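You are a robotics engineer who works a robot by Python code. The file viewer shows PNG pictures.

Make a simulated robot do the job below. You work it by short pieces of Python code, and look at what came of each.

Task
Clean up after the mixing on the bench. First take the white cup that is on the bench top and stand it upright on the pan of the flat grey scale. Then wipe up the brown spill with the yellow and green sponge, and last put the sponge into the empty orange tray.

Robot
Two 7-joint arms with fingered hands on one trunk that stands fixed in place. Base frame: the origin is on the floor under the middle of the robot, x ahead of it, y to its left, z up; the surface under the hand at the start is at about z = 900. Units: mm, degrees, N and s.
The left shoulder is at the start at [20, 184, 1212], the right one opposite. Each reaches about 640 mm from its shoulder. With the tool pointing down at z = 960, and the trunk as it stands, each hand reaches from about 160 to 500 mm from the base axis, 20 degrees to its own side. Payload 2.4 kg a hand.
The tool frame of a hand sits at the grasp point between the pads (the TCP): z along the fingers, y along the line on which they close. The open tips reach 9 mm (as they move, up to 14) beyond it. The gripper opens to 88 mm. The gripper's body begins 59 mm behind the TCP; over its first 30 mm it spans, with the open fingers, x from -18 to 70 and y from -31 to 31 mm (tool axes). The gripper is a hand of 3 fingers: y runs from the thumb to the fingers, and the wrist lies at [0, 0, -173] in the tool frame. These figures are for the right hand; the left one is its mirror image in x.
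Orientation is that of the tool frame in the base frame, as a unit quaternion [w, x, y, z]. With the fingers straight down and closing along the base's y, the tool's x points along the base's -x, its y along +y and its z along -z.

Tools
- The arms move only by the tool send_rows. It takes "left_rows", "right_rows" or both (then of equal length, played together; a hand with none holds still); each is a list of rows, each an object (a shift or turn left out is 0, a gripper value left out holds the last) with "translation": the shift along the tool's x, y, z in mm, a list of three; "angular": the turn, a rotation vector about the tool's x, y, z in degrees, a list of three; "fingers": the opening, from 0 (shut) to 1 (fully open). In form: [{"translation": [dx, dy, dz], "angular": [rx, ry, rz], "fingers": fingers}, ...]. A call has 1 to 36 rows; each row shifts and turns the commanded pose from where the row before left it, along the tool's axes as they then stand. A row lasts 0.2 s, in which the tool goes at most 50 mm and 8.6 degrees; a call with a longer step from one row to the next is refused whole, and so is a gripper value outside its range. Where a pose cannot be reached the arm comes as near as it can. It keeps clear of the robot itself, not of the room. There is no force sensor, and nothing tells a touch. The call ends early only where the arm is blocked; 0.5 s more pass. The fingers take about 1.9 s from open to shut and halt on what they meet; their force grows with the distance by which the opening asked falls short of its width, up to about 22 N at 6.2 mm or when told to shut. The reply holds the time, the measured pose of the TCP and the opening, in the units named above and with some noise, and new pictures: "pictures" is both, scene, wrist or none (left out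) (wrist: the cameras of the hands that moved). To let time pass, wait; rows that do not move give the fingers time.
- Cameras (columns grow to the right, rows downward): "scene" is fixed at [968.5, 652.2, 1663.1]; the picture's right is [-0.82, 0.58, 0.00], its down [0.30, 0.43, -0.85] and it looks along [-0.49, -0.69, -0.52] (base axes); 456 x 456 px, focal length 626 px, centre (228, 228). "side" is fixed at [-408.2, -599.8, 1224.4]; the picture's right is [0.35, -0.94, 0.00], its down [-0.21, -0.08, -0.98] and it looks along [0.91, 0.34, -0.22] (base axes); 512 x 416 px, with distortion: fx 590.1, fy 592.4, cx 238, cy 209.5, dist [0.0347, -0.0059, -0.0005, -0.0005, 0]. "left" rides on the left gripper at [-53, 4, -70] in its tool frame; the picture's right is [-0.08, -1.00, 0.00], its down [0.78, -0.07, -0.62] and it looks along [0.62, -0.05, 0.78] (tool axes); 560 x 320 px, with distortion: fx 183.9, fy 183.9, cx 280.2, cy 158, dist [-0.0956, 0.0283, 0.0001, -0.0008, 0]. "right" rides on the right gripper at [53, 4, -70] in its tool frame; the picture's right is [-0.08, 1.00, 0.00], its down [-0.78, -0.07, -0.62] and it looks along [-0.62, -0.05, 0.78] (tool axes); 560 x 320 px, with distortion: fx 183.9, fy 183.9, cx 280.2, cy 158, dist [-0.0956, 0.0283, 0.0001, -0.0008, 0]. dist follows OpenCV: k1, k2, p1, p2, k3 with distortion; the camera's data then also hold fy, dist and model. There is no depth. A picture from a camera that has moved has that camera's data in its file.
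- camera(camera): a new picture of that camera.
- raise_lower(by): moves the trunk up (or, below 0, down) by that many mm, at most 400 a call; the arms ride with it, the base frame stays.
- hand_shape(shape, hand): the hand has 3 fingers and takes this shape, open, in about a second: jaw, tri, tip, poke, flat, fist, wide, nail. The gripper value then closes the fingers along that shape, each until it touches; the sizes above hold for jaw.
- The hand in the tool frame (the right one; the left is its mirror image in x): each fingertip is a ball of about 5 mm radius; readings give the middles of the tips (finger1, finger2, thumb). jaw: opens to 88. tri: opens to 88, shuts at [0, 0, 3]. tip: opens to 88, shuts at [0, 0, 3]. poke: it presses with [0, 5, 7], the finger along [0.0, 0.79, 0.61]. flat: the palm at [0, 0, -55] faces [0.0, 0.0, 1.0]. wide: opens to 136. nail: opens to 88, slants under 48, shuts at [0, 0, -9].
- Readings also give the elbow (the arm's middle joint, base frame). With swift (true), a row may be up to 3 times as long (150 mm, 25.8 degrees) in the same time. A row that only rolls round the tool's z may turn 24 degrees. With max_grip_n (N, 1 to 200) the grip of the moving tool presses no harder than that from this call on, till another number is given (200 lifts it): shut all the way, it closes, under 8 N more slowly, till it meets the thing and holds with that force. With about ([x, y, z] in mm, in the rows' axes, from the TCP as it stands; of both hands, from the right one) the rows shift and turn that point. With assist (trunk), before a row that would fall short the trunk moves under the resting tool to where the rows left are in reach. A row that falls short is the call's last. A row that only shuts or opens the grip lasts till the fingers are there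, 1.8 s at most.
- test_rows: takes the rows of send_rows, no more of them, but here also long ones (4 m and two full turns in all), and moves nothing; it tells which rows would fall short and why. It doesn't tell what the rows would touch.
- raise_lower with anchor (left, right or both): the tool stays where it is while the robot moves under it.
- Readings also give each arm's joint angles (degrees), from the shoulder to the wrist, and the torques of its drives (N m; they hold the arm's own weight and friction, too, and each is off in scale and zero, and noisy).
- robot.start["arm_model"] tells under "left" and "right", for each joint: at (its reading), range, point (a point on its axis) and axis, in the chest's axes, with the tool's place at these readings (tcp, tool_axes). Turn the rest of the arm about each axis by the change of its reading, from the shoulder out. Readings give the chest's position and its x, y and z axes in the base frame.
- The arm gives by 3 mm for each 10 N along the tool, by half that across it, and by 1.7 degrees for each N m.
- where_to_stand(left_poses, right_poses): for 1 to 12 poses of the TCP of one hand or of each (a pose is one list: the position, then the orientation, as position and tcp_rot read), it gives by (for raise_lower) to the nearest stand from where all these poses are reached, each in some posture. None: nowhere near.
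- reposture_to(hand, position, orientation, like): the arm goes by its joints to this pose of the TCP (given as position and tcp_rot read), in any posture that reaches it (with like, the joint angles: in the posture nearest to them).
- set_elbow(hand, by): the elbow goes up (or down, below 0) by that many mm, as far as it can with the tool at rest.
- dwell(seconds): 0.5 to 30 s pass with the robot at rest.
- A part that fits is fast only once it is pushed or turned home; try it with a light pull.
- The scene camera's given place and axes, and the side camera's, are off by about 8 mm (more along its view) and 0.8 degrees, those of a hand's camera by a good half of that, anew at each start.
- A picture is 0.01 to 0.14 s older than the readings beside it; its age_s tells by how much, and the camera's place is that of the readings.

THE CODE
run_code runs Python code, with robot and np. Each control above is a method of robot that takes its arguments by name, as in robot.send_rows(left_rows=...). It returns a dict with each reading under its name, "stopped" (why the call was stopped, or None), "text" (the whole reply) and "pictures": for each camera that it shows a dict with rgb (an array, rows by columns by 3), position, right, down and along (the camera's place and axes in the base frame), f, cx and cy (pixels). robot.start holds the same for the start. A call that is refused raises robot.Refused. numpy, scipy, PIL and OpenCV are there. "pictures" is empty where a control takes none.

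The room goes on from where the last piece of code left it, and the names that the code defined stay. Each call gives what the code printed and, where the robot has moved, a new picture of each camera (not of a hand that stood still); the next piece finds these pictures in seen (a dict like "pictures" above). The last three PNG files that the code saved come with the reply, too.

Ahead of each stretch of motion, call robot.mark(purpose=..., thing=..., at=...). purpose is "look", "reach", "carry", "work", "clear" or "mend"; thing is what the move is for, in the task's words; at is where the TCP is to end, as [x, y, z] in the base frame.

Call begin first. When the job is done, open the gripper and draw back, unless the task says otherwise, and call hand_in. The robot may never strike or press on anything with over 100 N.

Request:
begin()

```text
The code runs in /workdir/runs/start0.
t: 0.0
left_position: [274.7, -1.4, 1150.0]
left_tcp_rot: [0.001, 0.0, 1.0, 0.0]
left_opening: 87.9
left_shape: jaw
left_fingertips: [[-7.8, 48.5, 2.6], [7.5, 49.1, 3.4], [0.0, -49.9, 3.4]]
left_joint angles: [126.8, 12.7, 75.2, 100.6, 124.8, 79.4, -10.2]
left_joint torques: [4.84, 0.73, 3.15, -2.22, -0.02, 0.02, 0.02]
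left_elbow: [215.3, 212.8, 1350.7]
right_position: [241.8, -288.0, 1157.1]
right_tcp_rot: [0.0, 0.0, 1.0, 0.0]
right_opening: 88.4
right_shape: jaw
right_fingertips: [[8.2, 49.3, 3.8], [-8.4, 48.3, 4.1], [0.2, -50.0, 3.3]]
right_joint angles: [153.3, -23.5, -50.6, 120.8, -140.7, 64.7, 25.9]
right_joint torques: [4.17, 0.41, -1.29, -1.68, -0.04, 0.0, -0.05]
right_elbow: [136.4, -107.6, 1408.9]
trunk travel left (down, up): [-425.0, 405.0]
chest position: [0.2, 0.1, 1212.3]
chest axes: [[1.0, 0.0, -0.0002], [0.0, 1.0, 0.0], [0.0002, 0.0, 1.0]]
at 0 s; pictures: scene, right, left, side
```

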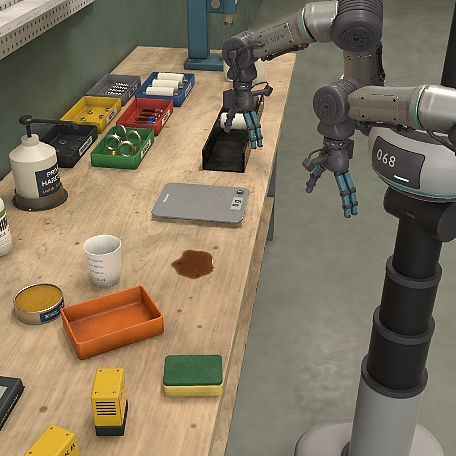

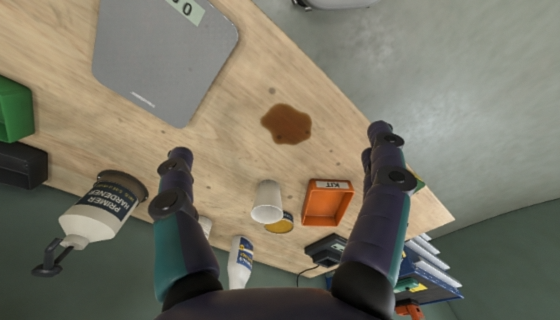

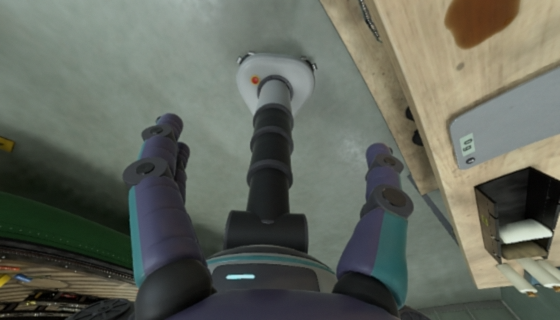

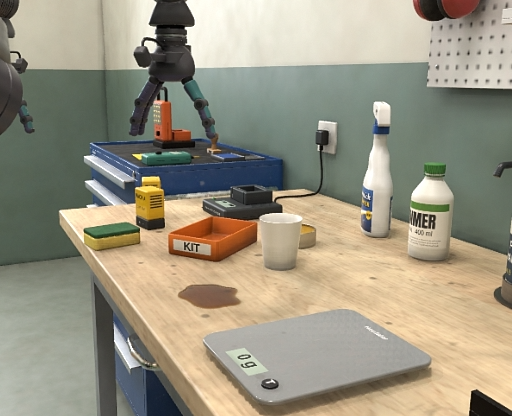

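```python
import numpy as np, cv2
from PIL import Image
S=robot.start
print(S.keys())
for k,p in S['pictures'].items():
    print(k,{a:b for a,b in p.items() if a!='rgb'})
print(S['arm_model'])
def big(p,name,s=3,box=None):
    im=Image.fromarray(p['rgb'])
    if box: im=im.crop(box)
    im.resize((int(im.width*s),int(im.height*s)),Image.BICUBIC).save(name)
big(S['pictures']['scene'],'scene.png',3)
big(S['pictures']['side'],'side.png',3)
big(S['pictures']['right'],'right.png',3)
```

```text
dict_keys(['stopped', 'text', 't', 'left_position', 'left_tcp_rot', 'left_opening', 'left_shape', 'left_fingertips', 'left_joint angles', 'left_joint torques', 'left_elbow', 'right_position', 'right_tcp_rot', 'right_opening', 'right_shape', 'right_fingertips', 'right_joint angles', 'right_joint torques', 'right_elbow', 'trunk travel left (down, up)', 'chest position', 'chest axes', 'pictures', 'arm_model'])
scene {'position': array([ 968.5,  652.2, 1663.1]), 'right': array([-0.8158,  0.5783,  0.    ]), 'down': array([ 0.3035,  0.4282, -0.8512]), 'along': array([-0.4923, -0.6944, -0.5249]), 'f': 626.4, 'cx': 228.0, 'cy': 228.0, 'age_s': 0.05}
right {'position': array([ 189.8, -282.7, 1228.2]), 'right': array([ 0.0842,  0.9964, -0.001 ]), 'down': array([ 0.78  , -0.0653,  0.6223]), 'along': array([ 0.6201, -0.0531, -0.7827]), 'f': 183.9, 'cx': 280.2, 'cy': 158.0, 'fy': 183.9, 'dist': array([-0.0956,  0.0283,  0.0001, -0.0008,  0.    ]), 'model': 'radial', 'age_s': 0.028}
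left {'position': array([ 328.1,    3.7, 1219.4]), 'right': array([ 8.430e-02, -9.964e-01, -3.000e-04]), 'down': array([-0.7805, -0.0662,  0.6216]), 'along': array([-0.6194, -0.0521, -0.7834]), 'f': 183.9, 'cx': 280.2, 'cy': 158.0, 'fy': 183.9, 'dist': array([-0.0956,  0.0283,  0.0001, -0.0008,  0.    ]), 'model': 'radial', 'age_s': 0.025}
side {'position': array([-408.2, -599.8, 1224.4]), 'right': array([ 0.3472, -0.9378,  0.    ]), 'down': array([-0.2061, -0.0763, -0.9756]), 'along': array([ 0.9149,  0.3387, -0.2197]), 'f': 590.1, 'cx': 238.0, 'cy': 209.5, 'fy': 592.4, 'dist': array([ 0.0347, -0.0059, -0.0005, -0.0005,  0.    ]), 'model': 'radial', 'age_s': 0.046}
{'left': {'at': [126.81, 12.68, 75.17, 100.59, 124.75, 79.4, -10.2], 'range': [[-66.0, 170.0], [-23.0, 147.0], [-147.0, 147.0], [2.0, 144.0], [-164.0, 164.0], [-115.0, 115.0], [-172.0, 172.0]], 'point': [[19.7, 123.2, 0.2], [19.7, 184.3, 0.2], [75.8, 200.1, 42.2], [215.0, 212.1, 138.1], [249.0, 144.9, 139.8], [275.1, -0.4, 112.2], [275.1, -0.4, 57.2]], 'axis': [[0.0, -1.0, 0.0], [-0.5994, 0.0, 0.8005], [-0.781, -0.2194, -0.5848], [0.5344, 0.2497, -0.8075], [-0.1742, 0.9674, 0.1838], [0.9842, 0.1772, 0.0002], [-0.0003, 0.0001, 1.0]], 'slides': [False, False, False, False, False, False, False], 'tcp': [275.2, -0.4, -60.9], 'tool_axes': [[-1.0, -0.0001, -0.0003], [-0.0001, 1.0, -0.0001], [0.0003, -0.0001, -1.0]]}, 'right': {'at': [153.33, -23.49, -50.64, 120.83, -140.66, 64.67, 25.87], 'range': [[-66.0, 170.0], [-23.0, 147.0], [-147.0, 147.0], [2.0, 144.0], [-164.0, 164.0], [-115.0, 115.0], [-172.0, 172.0]], 'point': [[19.7, -123.2, 0.2], [19.7, -184.3, 0.2], [49.2, -155.7, 59.1], [136.6, -107.5, 196.1], [183.2, -165.5, 184.2], [242.5, -287.6, 119.9], [242.5, -287.6, 64.9]], 'axis': [[0.0, -1.0, 0.0], [0.8937, 0.0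, -0.4486], [0.4114, 0.3986, 0.8197], [0.5776, 0.5816, -0.5728], [0.3946, -0.8132, -0.4278], [0.8997, 0.4364, 0.0003], [0.0003, 0.0001, -1.0]], 'slides': [False, False, False, False, False, False, False], 'tcp': [242.5, -287.6, -53.2], 'tool_axes': [[-1.0, -0.0002, -0.0003], [-0.0002, 1.0, 0.0001], [0.0003, 0.0001, -1.0]]}}
at 0 s; pictures: scene.png, side.png, right.png
```

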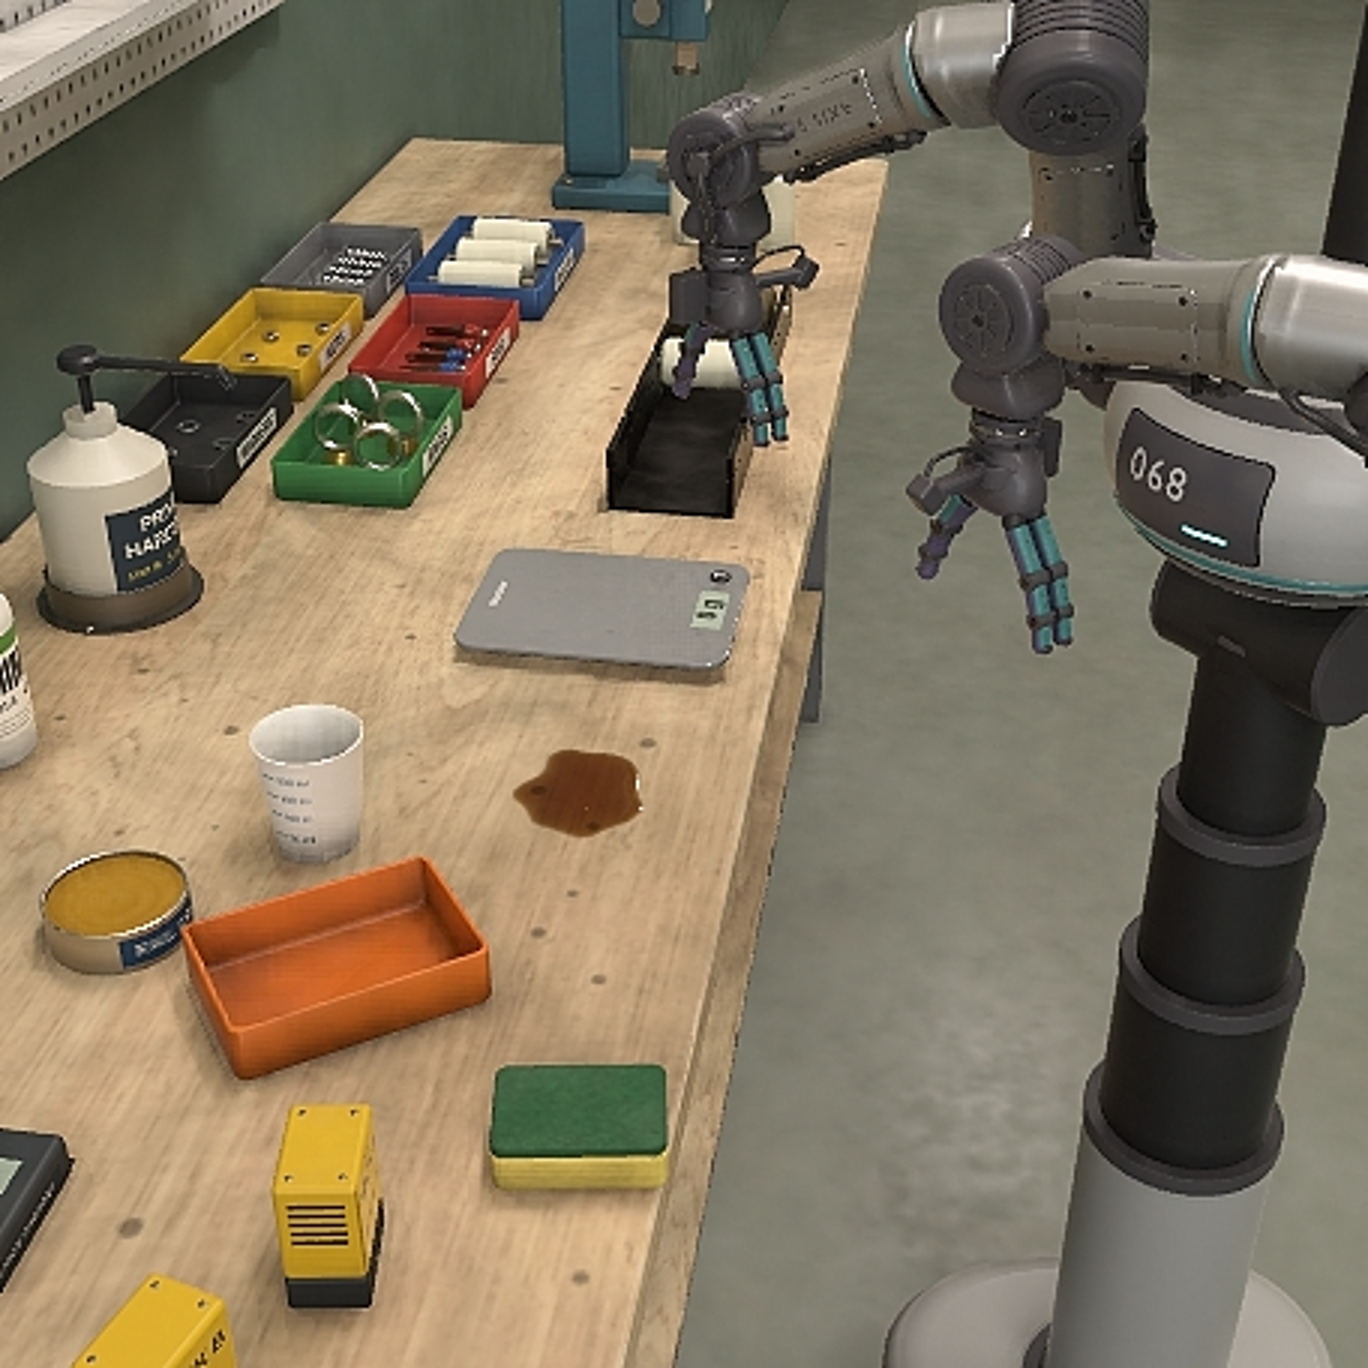

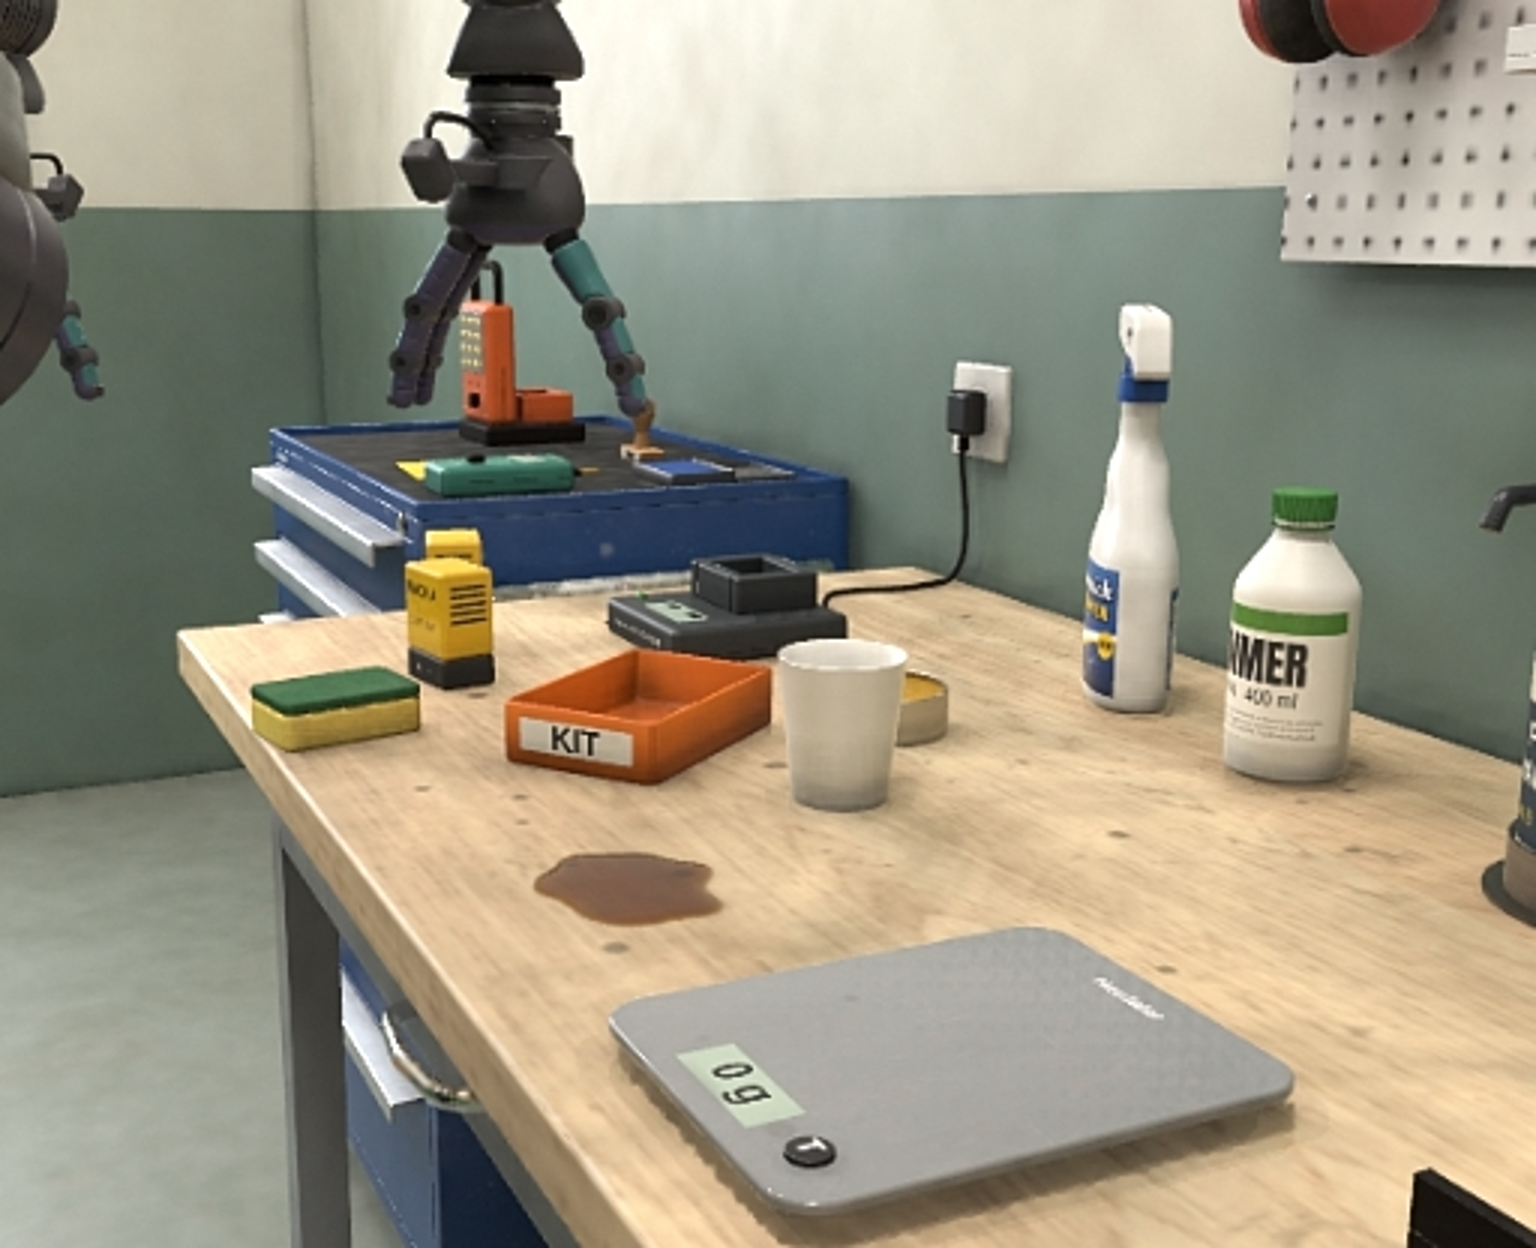

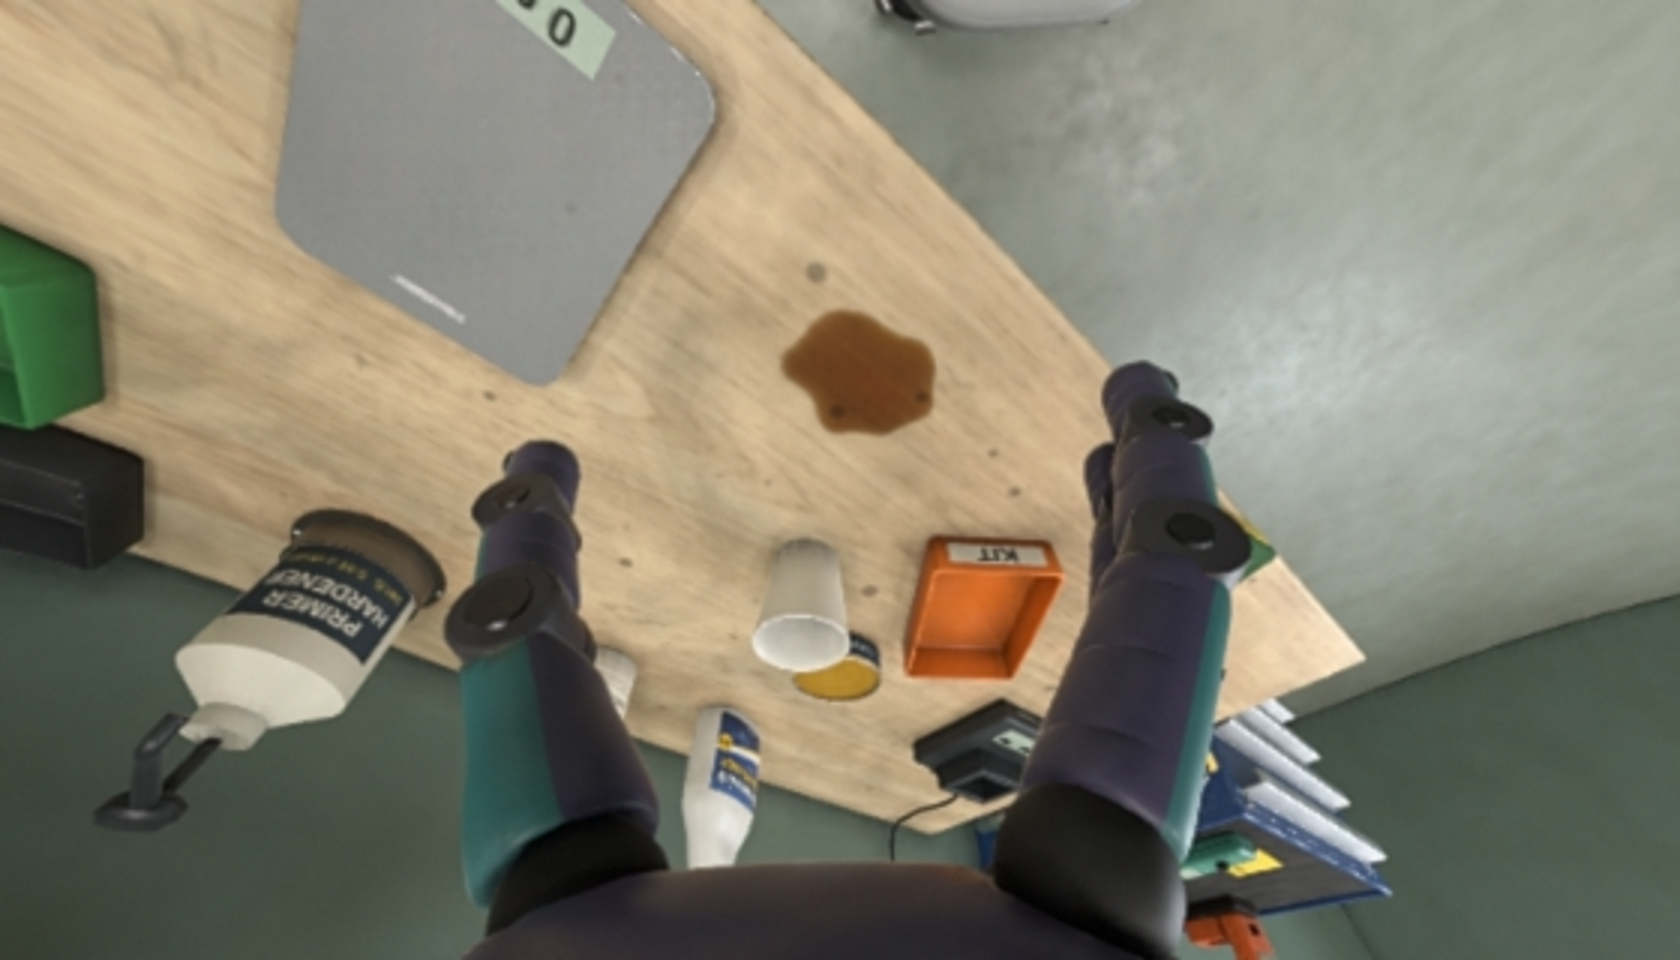

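```python
from scipy.spatial.transform import Rotation as Rot
from scipy.optimize import least_squares
def K(p): return np.array([[p['f'],0,p['cx']],[0,p.get('fy',p['f']),p['cy']],[0,0,1.]])
def Dd(p): return np.array(p.get('dist',np.zeros(5)),float)
def Rm(p): return np.array([p['right'],p['down'],p['along']],float)
def ray(p,uv):
    n=cv2.undistortPointsIter(np.array([[uv]],float),K(p),Dd(p),None,None,(3,100,1e-9))[0,0]
    d=Rm(p).T@np.array([n[0],n[1],1]); return np.array(p['position'],float),d/np.linalg.norm(d)
def onz(p,uv,z):
    o,d=ray(p,uv); return o+d*(z-o[2])/d[2]
def proj(p,X):
    X=np.atleast_2d(np.array(X,float)); c=(X-p['position'])@Rm(p).T
    return cv2.projectPoints(c,np.zeros(3),np.zeros(3),K(p),Dd(p))[0][:,0]
def tri(*obs):
    A=np.zeros((3,3));b=np.zeros(3);rs=[ray(p,uv) for p,uv in obs]
    for o,d in rs:
        M=np.eye(3)-np.outer(d,d);A+=M;b+=M@o
    X=np.linalg.solve(A,b)
    return X,[round(float(np.linalg.norm(np.cross(X-o,d))),1) for o,d in rs]
np.set_printoptions(precision=1,suppress=True)
P0=S['pictures']; sc,sd,rc,lc=P0['scene'],P0['side'],P0['right'],P0['left']
t=lambda u,v:(u/3,v/3)
pts={'knot1':[(sc,t(648,743)),(sd,t(616,947)),(rc,t(816,271))],
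'knot2':[(sc,t(598,980)),(sd,t(422,789))],
'knot3':[(sc,t(538,932)),(sd,t(520,797)),(rc,t(1014,491))],
'knot4':[(sc,t(410,637)),(sd,t(1166,969)),(rc,t(489,396))],
'knot5':[(sc,t(231,730)),(sd,t(1118,833)),(rc,t(626,562))],
'cuptop':[(sc,t(307,735)),(sd,t(842,655)),(rc,t(800,642))],
'button':[(sc,t(720,576)),(sd,t(809,1148))],
'spill':[(sc,t(582,792)),(sd,t(632,887)),(rc,t(862,373))],
'spongetop':[(sc,t(580,1109)),(sd,t(336,688))],
}
for k,o in pts.items():
    print(k,*tri(*o),[onz(p,uv,900) for p,uv in o])
big(sc,'a.png',8,(60,220,240,410))
big(sd,'b.png',6,(70,190,330,320))
big(lc,'c.png',3)
```

```text
knot1 [ 305.5 -302.1  896.1] [15.6, 14.5, 10.0] [array([ 322.3, -305.1,  900. ]), array([ 298.2, -289.8,  900. ]), array([ 295.1, -306.5,  900. ])]
knot2 [493.5 -90.1 900.9] [12.2, 12.2] [array([ 497. , -104.5,  900. ]), array([476.4, -87.1, 900. ])]
knot3 [ 491.5 -160.7  895.3] [12.5, 15.2, 9.3] [array([ 502.8, -165.5,  900. ]), array([ 482.8, -148.6,  900. ]), array([ 478.2, -170.4,  900. ])]
knot4 [ 374.3 -544.4  894.9] [15.1, 13.8, 14.3] [array([ 391.3, -544. ,  900. ]), array([ 361.8, -531.6,  900. ]), array([ 358.8, -546.7,  900. ])]
knot5 [ 552.7 -499.5  894.4] [12.1, 14.9, 14.2] [array([ 565.5, -499. ,  900. ]), array([ 540.5, -486.1,  900. ]), array([ 533.3, -503. ,  900. ])]
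cuptop [ 561.4 -336.2  979.6] [10.2, 15.3, 12.2] [array([ 522.3, -460.1,  900. ]), array([ 889.3, -226.2,  900. ]), array([ 663.5, -364.3,  900. ])]
button [ 143.8 -442.1  915.4] [12.3, 12.3] [array([ 126.2, -482.8,  900. ]), array([ 153.8, -428.5,  900. ])]
spill [ 379.5 -278.4  894.3] [15.0, 14.4, 11.0] [array([ 395.9, -280.3,  900. ]), array([ 371.5, -266.9,  900. ]), array([ 365.4, -283.5,  900. ])]
spongetop [578.2  21.9 931.7] [11.1, 11.1] [array([565.9, -17.5, 900. ]), array([664. ,  89.3, 900. ])]
at 0 s; pictures: a.png, b.png, c.png
```

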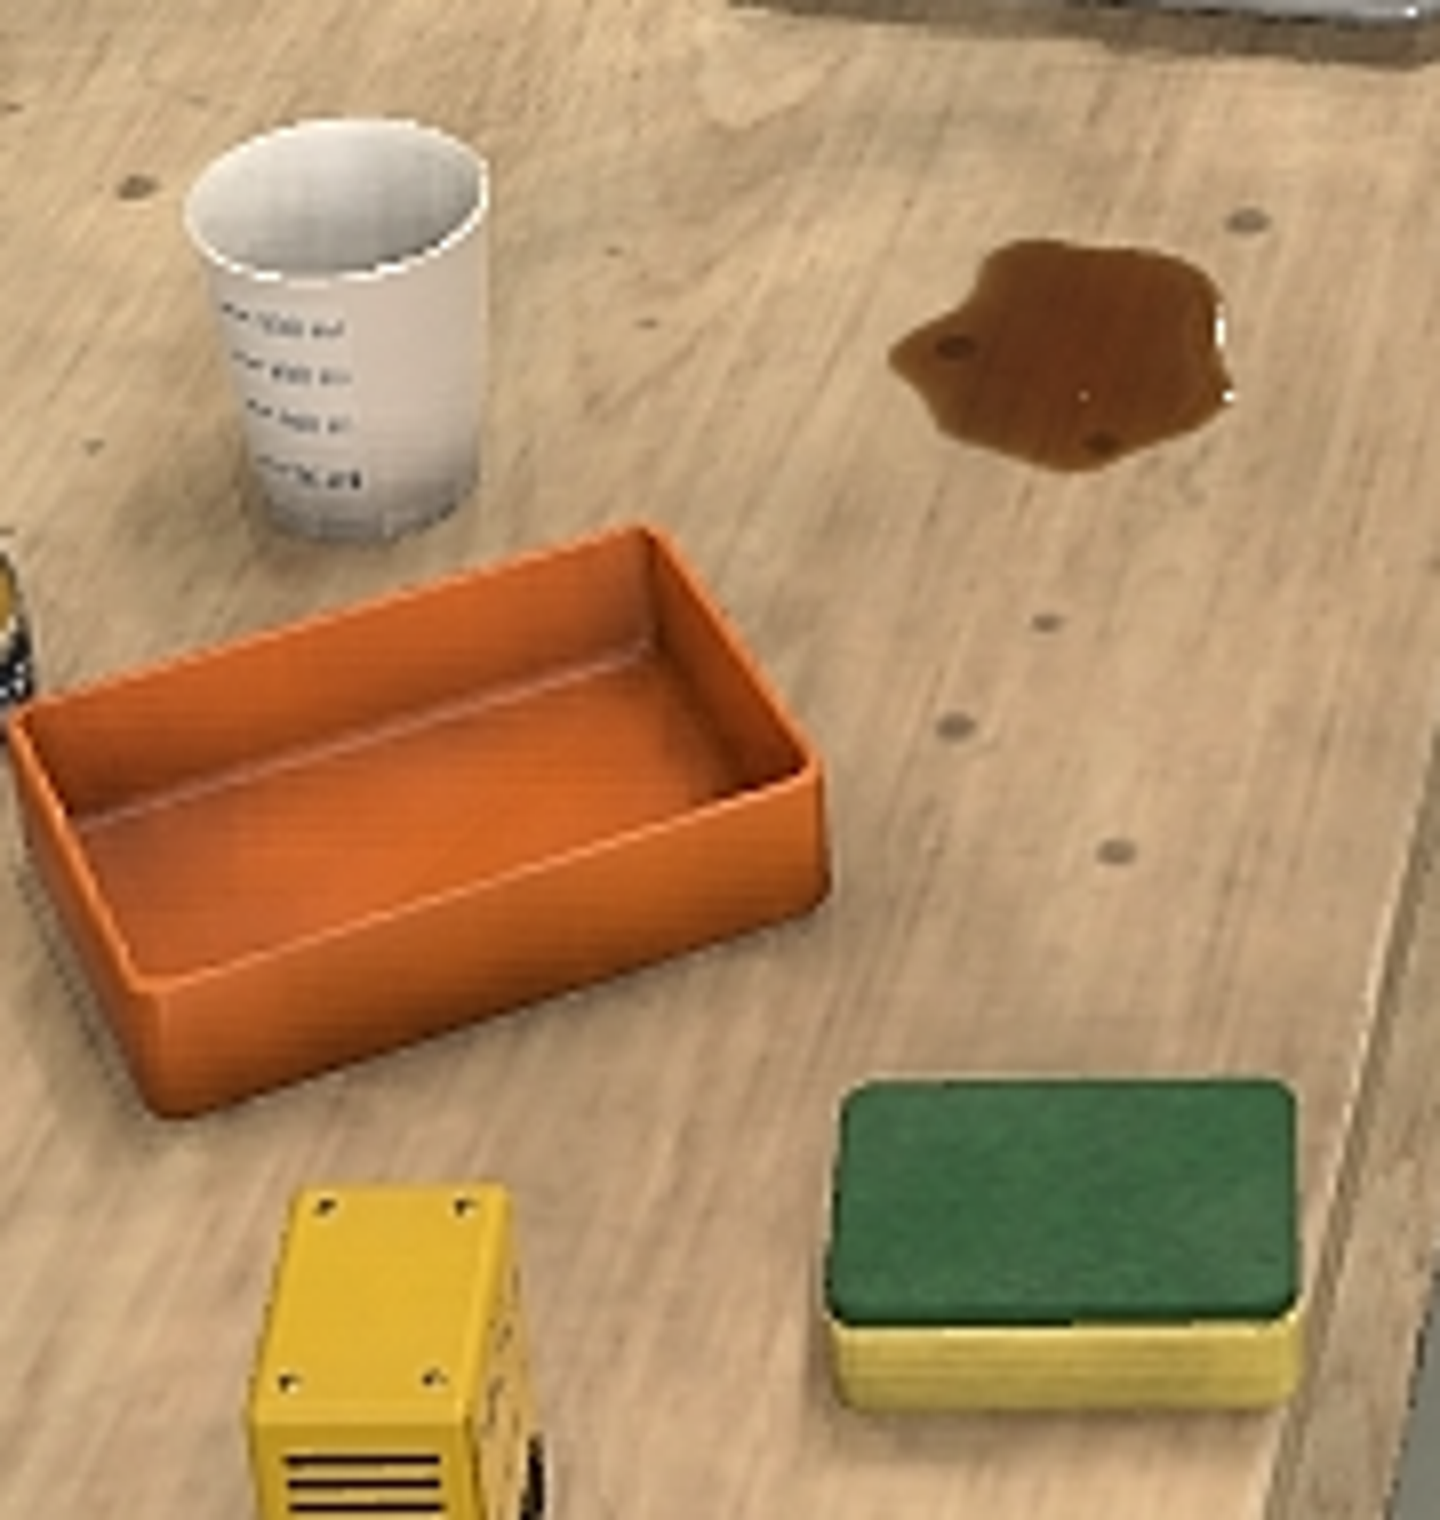

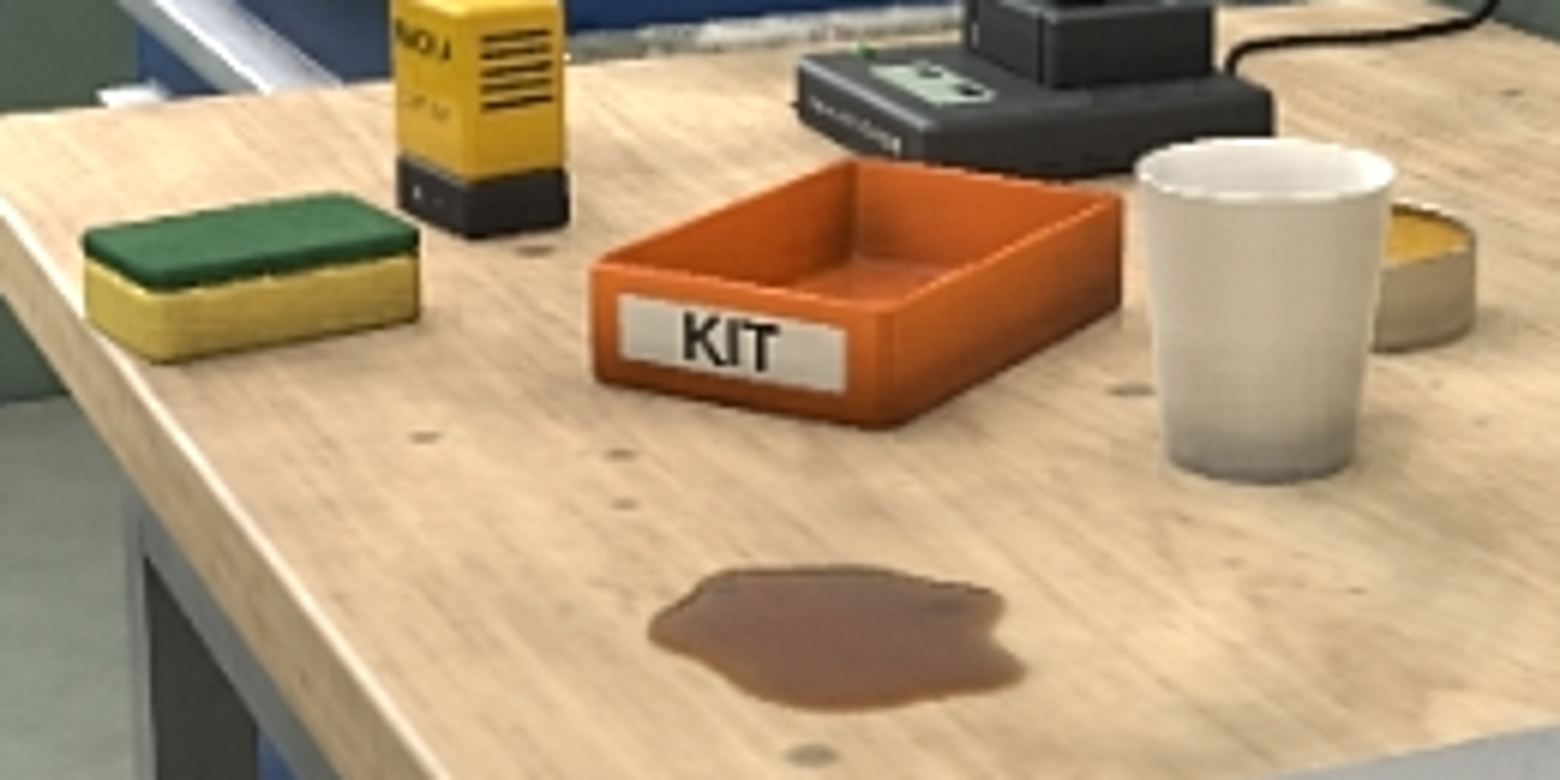

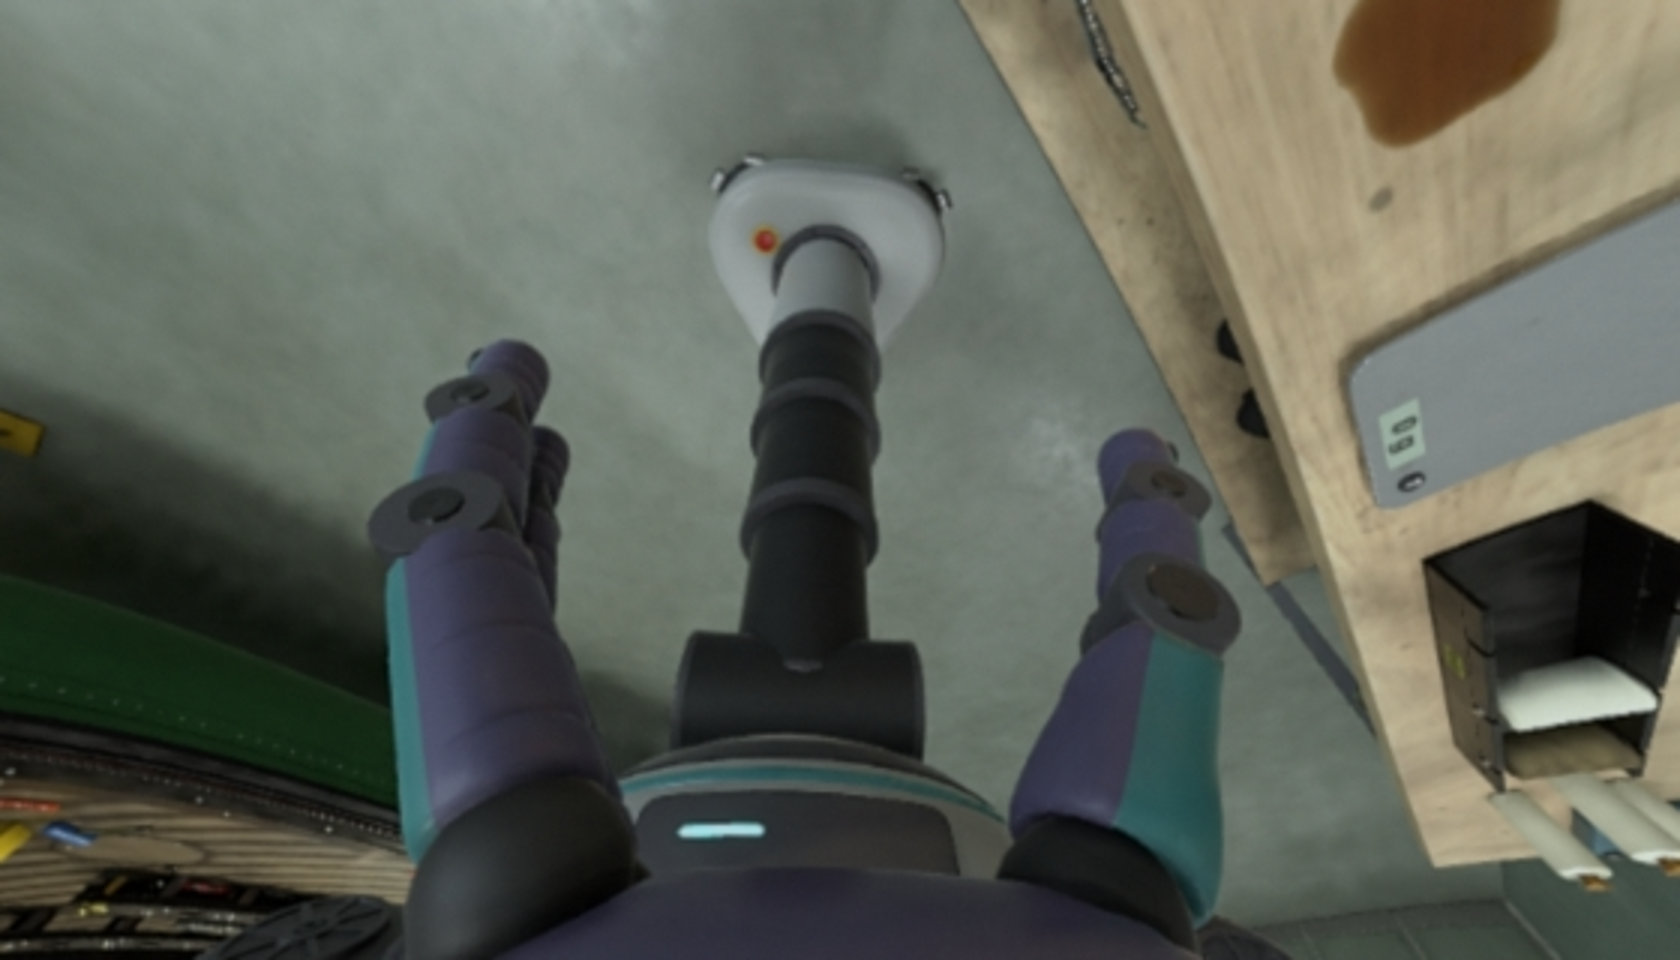

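```python
from PIL import ImageDraw
def q2R(q): return Rot.from_quat([q[1],q[2],q[3],q[0]]).as_matrix()
def R2q(R):
    q=Rot.from_matrix(R).as_quat(); return [q[3],q[0],q[1],q[2]]
def tips(r,h): return np.array(r[h+'_position'])+np.array(r[h+'_fingertips'])@q2R(r[h+'_tcp_rot']).T
def zoom(p,box,s,marks=None,step=10):
    im=Image.fromarray(p['rgb']).crop(box); im=im.resize((im.width*s,im.height*s),Image.BICUBIC)
    d=ImageDraw.Draw(im)
    for x in range((box[0]//step+1)*step,box[2],step):
        d.line([((x-box[0])*s,0),((x-box[0])*s,8)],fill='yellow'); d.text(((x-box[0])*s+2,8),str(x),fill='yellow')
    for y in range((box[1]//step+1)*step,box[3],step):
        d.line([(0,(y-box[1])*s),(8,(y-box[1])*s)],fill='yellow'); d.text((10,(y-box[1])*s-4),str(y),fill='yellow')
    if marks is not None:
        for u,v in marks:
            x,y=(u-box[0])*s,(v-box[1])*s
            d.line([(x-4,y),(x+4,y)],fill='red'); d.line([(x,y-4),(x,y+4)],fill='red')
    return im
T=np.vstack([tips(S,'left'),tips(S,'right')])
print(T); print(proj(sc,T)); print(proj(sd,T)); print(proj(rc,T[3:]),proj(lc,T[:3]))
zoom(sc,(210,90,370,230),9,proj(sc,T)).save('a.png')
zoom(sd,(0,70,240,160),6,proj(sd,T)).save('b.png')
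zoom(rc,(140,100,430,220),5,proj(rc,T[3:])).save('c.png')
```

```text
[[ 282.5   47.1 1147.4]
 [ 267.2   47.7 1146.6]
 [ 274.7  -51.3 1146.6]
 [ 233.6 -238.7 1153.3]
 [ 250.2 -239.7 1153. ]
 [ 241.6 -338.  1153.8]]
[[355.7 210.7]
 [362.5 208.6]
 [318.5 187. ]
 [270.3 142.4]
 [263.4 144.3]
 [237.7 127.3]]
[[-13.3 129.3]
 [-21.4 130.7]
 [ 39.3 132.7]
 [143.6 135.5]
 [150.9 134.5]
 [221.2 137.4]]
[[381.7 125.3]
 [371.8 153.2]
 [182.8 153.6]] [[178.1 131.9]
 [185.1 156.7]
 [377.1 158.1]]
at 0 s; pictures: a.png, b.png, c.png
```

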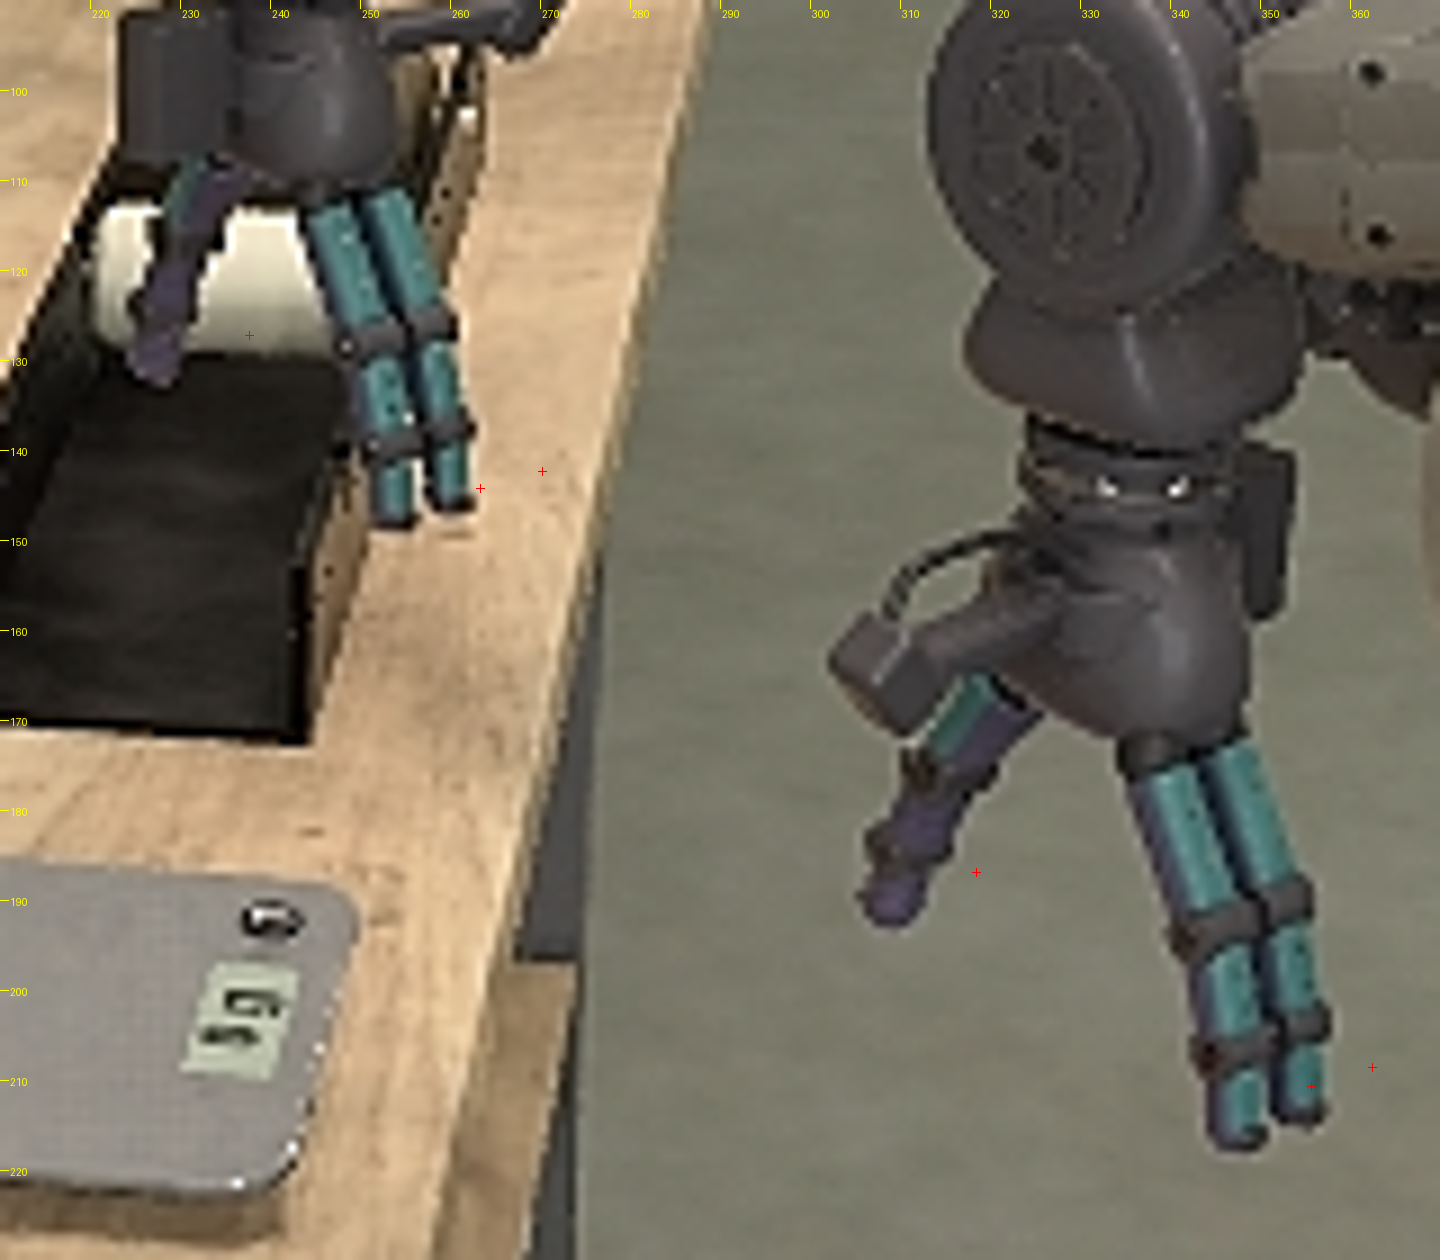

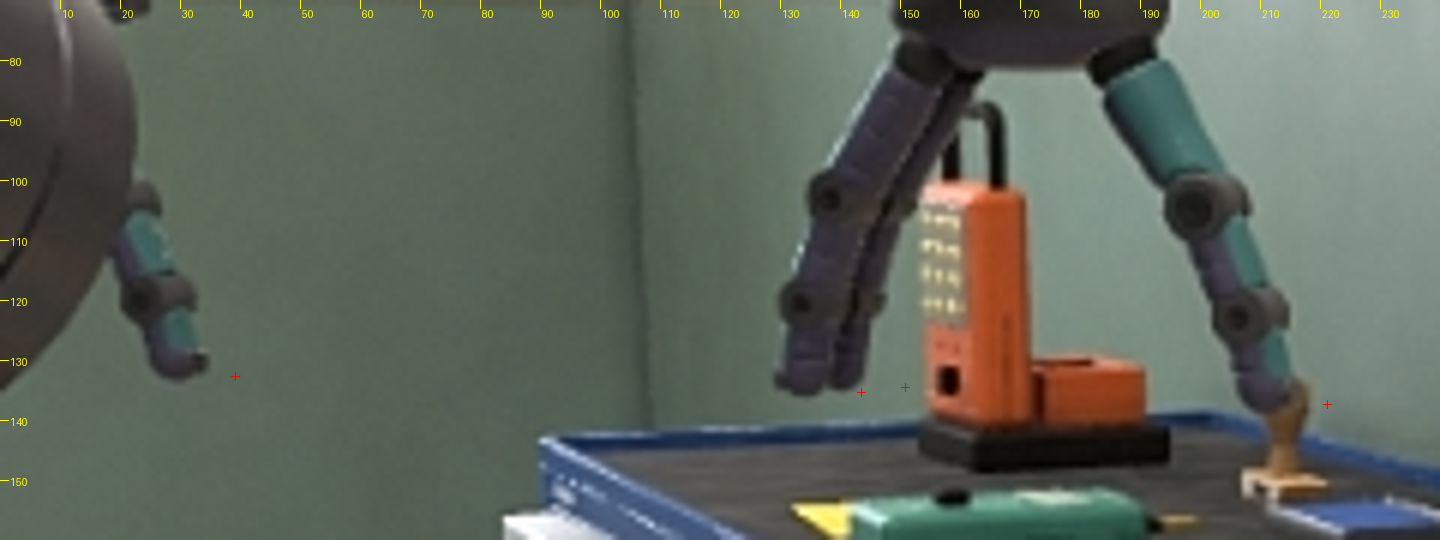

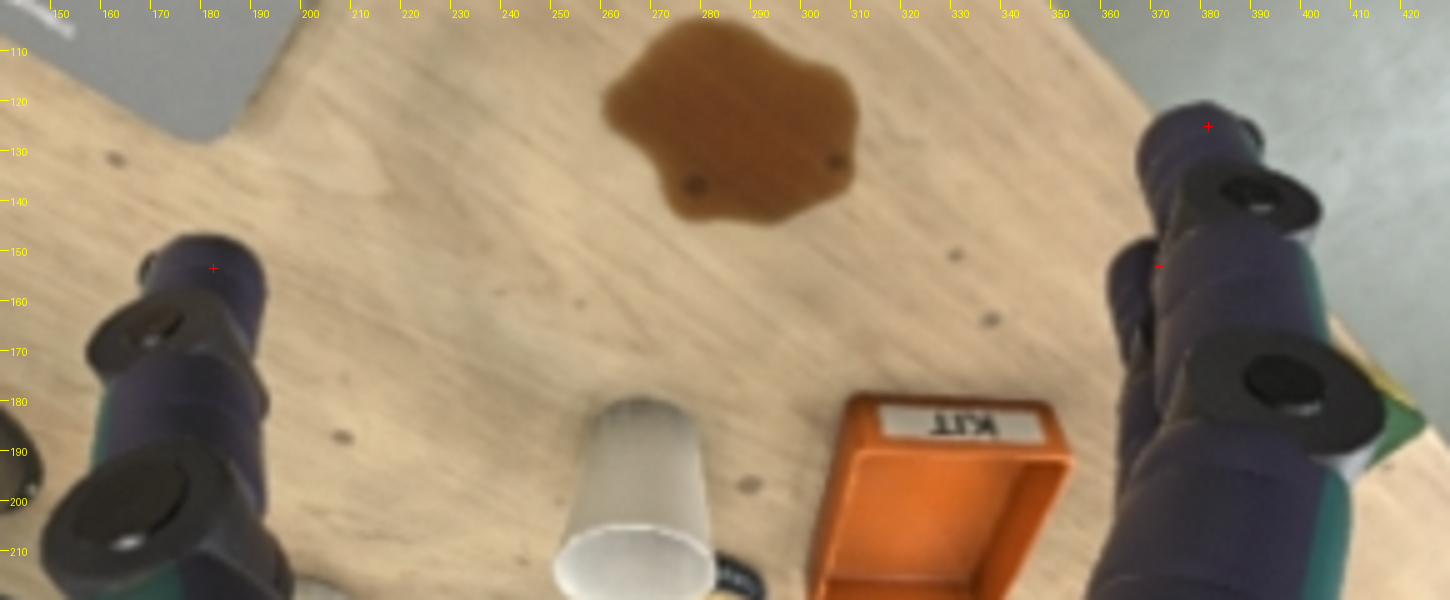

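```python
from scipy import ndimage as ndi
def blob(p,uv,r=4):
    g=p['rgb'].astype(float).mean(2); u,v=int(uv[0]),int(uv[1])
    w=g[v-r:v+r+1,u-r:u+r+1]; bg=np.median(np.r_[w[0],w[-1],w[:,0],w[:,-1]])
    d=np.clip(bg-w,0,None); d=np.clip(d-0.4*d.max(),0,None)
    l,n=ndi.label(d>0); k=l[np.unravel_index(d.argmax(),d.shape)]; d=d*(l==k)
    cy,cx=ndi.center_of_mass(d); return (u-r+cx+.5,v-r+cy+.5)
views={'sc0':('scene',sc),'sd0':('side',sd),'rc0':('right',rc),'lc0':('left',lc)}
LM={ # on the bench top
'k1':{'sc0':t(648,743),'sd0':t(616,947),'rc0':t(816,271),'lc0':t(1381,199)},
'k2':{'sc0':t(598,980),'sd0':t(422,789)},
'k3':{'sc0':t(538,932),'sd0':t(520,797),'rc0':t(1014,491)},
'k4':{'sc0':t(410,637),'sd0':t(1166,969),'rc0':t(489,396)},
'k5':{'sc0':t(231,730),'sd0':t(1118,833),'rc0':t(626,562)},
'k6':{'sc0':t(572,893),'sd0':(70+624/6,190+504/6),'rc0':t(993,453)},
'k7':{'sc0':t(538,790),'rc0':t(837,411)},
'k8':{'sc0':t(592,826),'rc0':t(923,397)},
'k9':{'sd0':t(775,765),'rc0':t(870,591)},
}
for k,o in LM.items():
    for v in o:
        b=blob(views[v][1],o[v],4 if k not in('k7','k8') else 3); print(k,v,np.round(np.array(b)-o[v],1),end='; '); o[v]=b
    print()
FP={'button':{'sc0':(210+272/9,90+918/9),'sd0':t(809,1146),'lc0':t(1411,481)},
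'cuptop':{'sc0':(60+336/8,220+199/8),'sd0':(70+1266/6,190+169/6),'rc0':t(800,642)},
'dispA':{'sc0':(210+181/9,90+1073/9),'sd0':t(731,1044),'rc0':t(593,80),'lc0':t(1418,398)},
'dispB':{'sc0':(210+270/9,90+1081/9),'sd0':t(676,1055),'rc0':t(617,32),'lc0':t(1378,415)},
'bcorner':{'sd0':t(178,632),'rc0':t(1365,658)},
}
KN=[('sc0',T[0],(347.4,214.9),.7),('sc0',T[1],(354.3,212.2),.7),('sc0',T[2],(309.2,189.8),.7),('sc0',T[3],(260,144.4),.7),('sc0',T[4],(253.9,146.3),.7),('sc0',T[5],(227,130.4),.7),
('sd0',T[2],(29.3,129.5),.7),('sd0',T[3],(134.3,131.8),.7),('sd0',T[4],(140.5,131.2),.7),('sd0',T[5],(210.8,134.3),.7)]
names=['scene','side','right','left']
def corr(p,c):
    q=dict(p); R=Rm(p); 
    U,_,Vt=np.linalg.svd(R); R=U@Vt
    q['position']=np.array(p['position'])+R.T@c[:3]
    R2=Rot.from_rotvec(np.radians(c[3:])).as_matrix()@R
    q['right'],q['down'],q['along']=R2; return q
def BA(verbose=True):
    global CC,ZB,XL
    lk=list(LM);fk=list(FP)
    x0=np.r_[np.zeros(24),900,np.concatenate([np.mean([onz(views[v][1],uv,900)[:2] for v,uv in LM[k].items()],0) for k in lk]),np.concatenate([tri(*[(views[v][1],uv) for v,uv in FP[k].items()])[0] for k in fk])]
    def un(x):
        C={n:x[6*i:6*i+6] for i,n in enumerate(names)}
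        X={k:np.r_[x[25+2*i:27+2*i],x[24]] for i,k in enumerate(lk)}
        o=25+2*len(lk); X.update({k:x[o+3*i:o+3*i+3] for i,k in enumerate(fk)}); return C,X
    def res(x,show=False):
        C,X=un(x); V={v:corr(p,C[n]) for v,(n,p) in views.items()}; r=[]
        for D,s in((LM,.5),(FP,.8)):
            for k,o in D.items():
                for v,uv in o.items():
                    e=proj(V[v],X[k])[0]-uv; r+=list(e/s)
                    if show and np.abs(e).max()>.8: print('  res',k,v,e)
        for v,Xk,uv,s in KN:
            e=proj(V[v],Xk)[0]-uv; r+=list(e/s)
            if show and np.abs(e).max()>.8: print('  res known',v,Xk,e)
        for n in names:
            f=1 if n in('scene','side') else .55
            r+=list(C[n]/(f*np.array([5,5,8,.6,.6,.6])))
        r.append((x[24]-900)/15)
        return np.array(r)
    s=least_squares(res,x0,loss='soft_l1',x_scale='jac')
    CC,XL=un(s.x); ZB=s.x[24]
    cov=np.linalg.inv(s.jac.T@s.jac)
    if verbose:
        res(s.x,True); print('cost',s.cost,'ZB',ZB,'+-',cov[24,24]**.5)
        for n in names: print(n,np.round(CC[n],2).tolist())
        for k in XL: print(k,XL[k])
BA()
```

```text
k1 sc0 [-0.2  0.2]; k1 sd0 [0.5 0.3]; k1 rc0 [-0.1  0.7]; k1 lc0 [0.4 0.1]; 
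k2 sc0 [0.2 0. ]; k2 sd0 [ 0.2 -0.1]; 
k3 sc0 [0.1 0.3]; k3 sd0 [ 0.1 -0. ]; k3 rc0 [0.3 0.5]; 
k4 sc0 [0.2 0.1]; k4 sd0 [-0.   0.1]; k4 rc0 [0.3 0. ]; 
k5 sc0 [-0.   0.2]; k5 sd0 [0.4 0.5]; k5 rc0 [-0.2  0.2]; 
k6 sc0 [0.1 0.3]; k6 sd0 [0.2 0.2]; k6 rc0 [0.2 0.1]; 
k7 sc0 [0.2 0.1]; k7 rc0 [0.4 0.1]; 
k8 sc0 [0.5 0.2]; k8 rc0 [-0.7  0.1]; 
k9 sd0 [0.3 0.2]; k9 rc0 [-0.2  0.1]; 
  res known sc0 [ 282.5   47.1 1147.4] [-0.2 -0.9]
cost 9.142819128413874 ZB 898.7779372334134 +- 1.335915879343244
scene [-0.63, -3.62, 14.18, -0.18, -0.93, -0.33]
side [4.85, 2.3, -0.73, 0.11, -0.6, 0.13]
right [0.31, -1.27, -0.19, 0.03, -0.09, 0.17]
left [-0.06, 0.84, 0.76, 0.09, 0.01, -0.06]
k1 [ 295.7 -306.3  898.8]
k2 [ 473.1 -107.6  898.8]
k3 [ 478.8 -168.2  898.8]
k4 [ 359.4 -545.9  898.8]
k5 [ 535.4 -503.2  898.8]
k6 [ 439.  -188.9  898.8]
k7 [ 393.3 -301.4  898.8]
k8 [ 386.2 -243.2  898.8]
k9 [ 589.3 -288.7  898.8]
button [ 118.1 -451.3  919.4]
cuptop [ 544.6 -342.3  983. ]
dispA [ 186.2 -400.4  917.2]
dispB [ 169.6 -383.6  917. ]
bcorner [769.3 278.9 897.8]
at 0 s; pictures: none, as the robot has not moved
```

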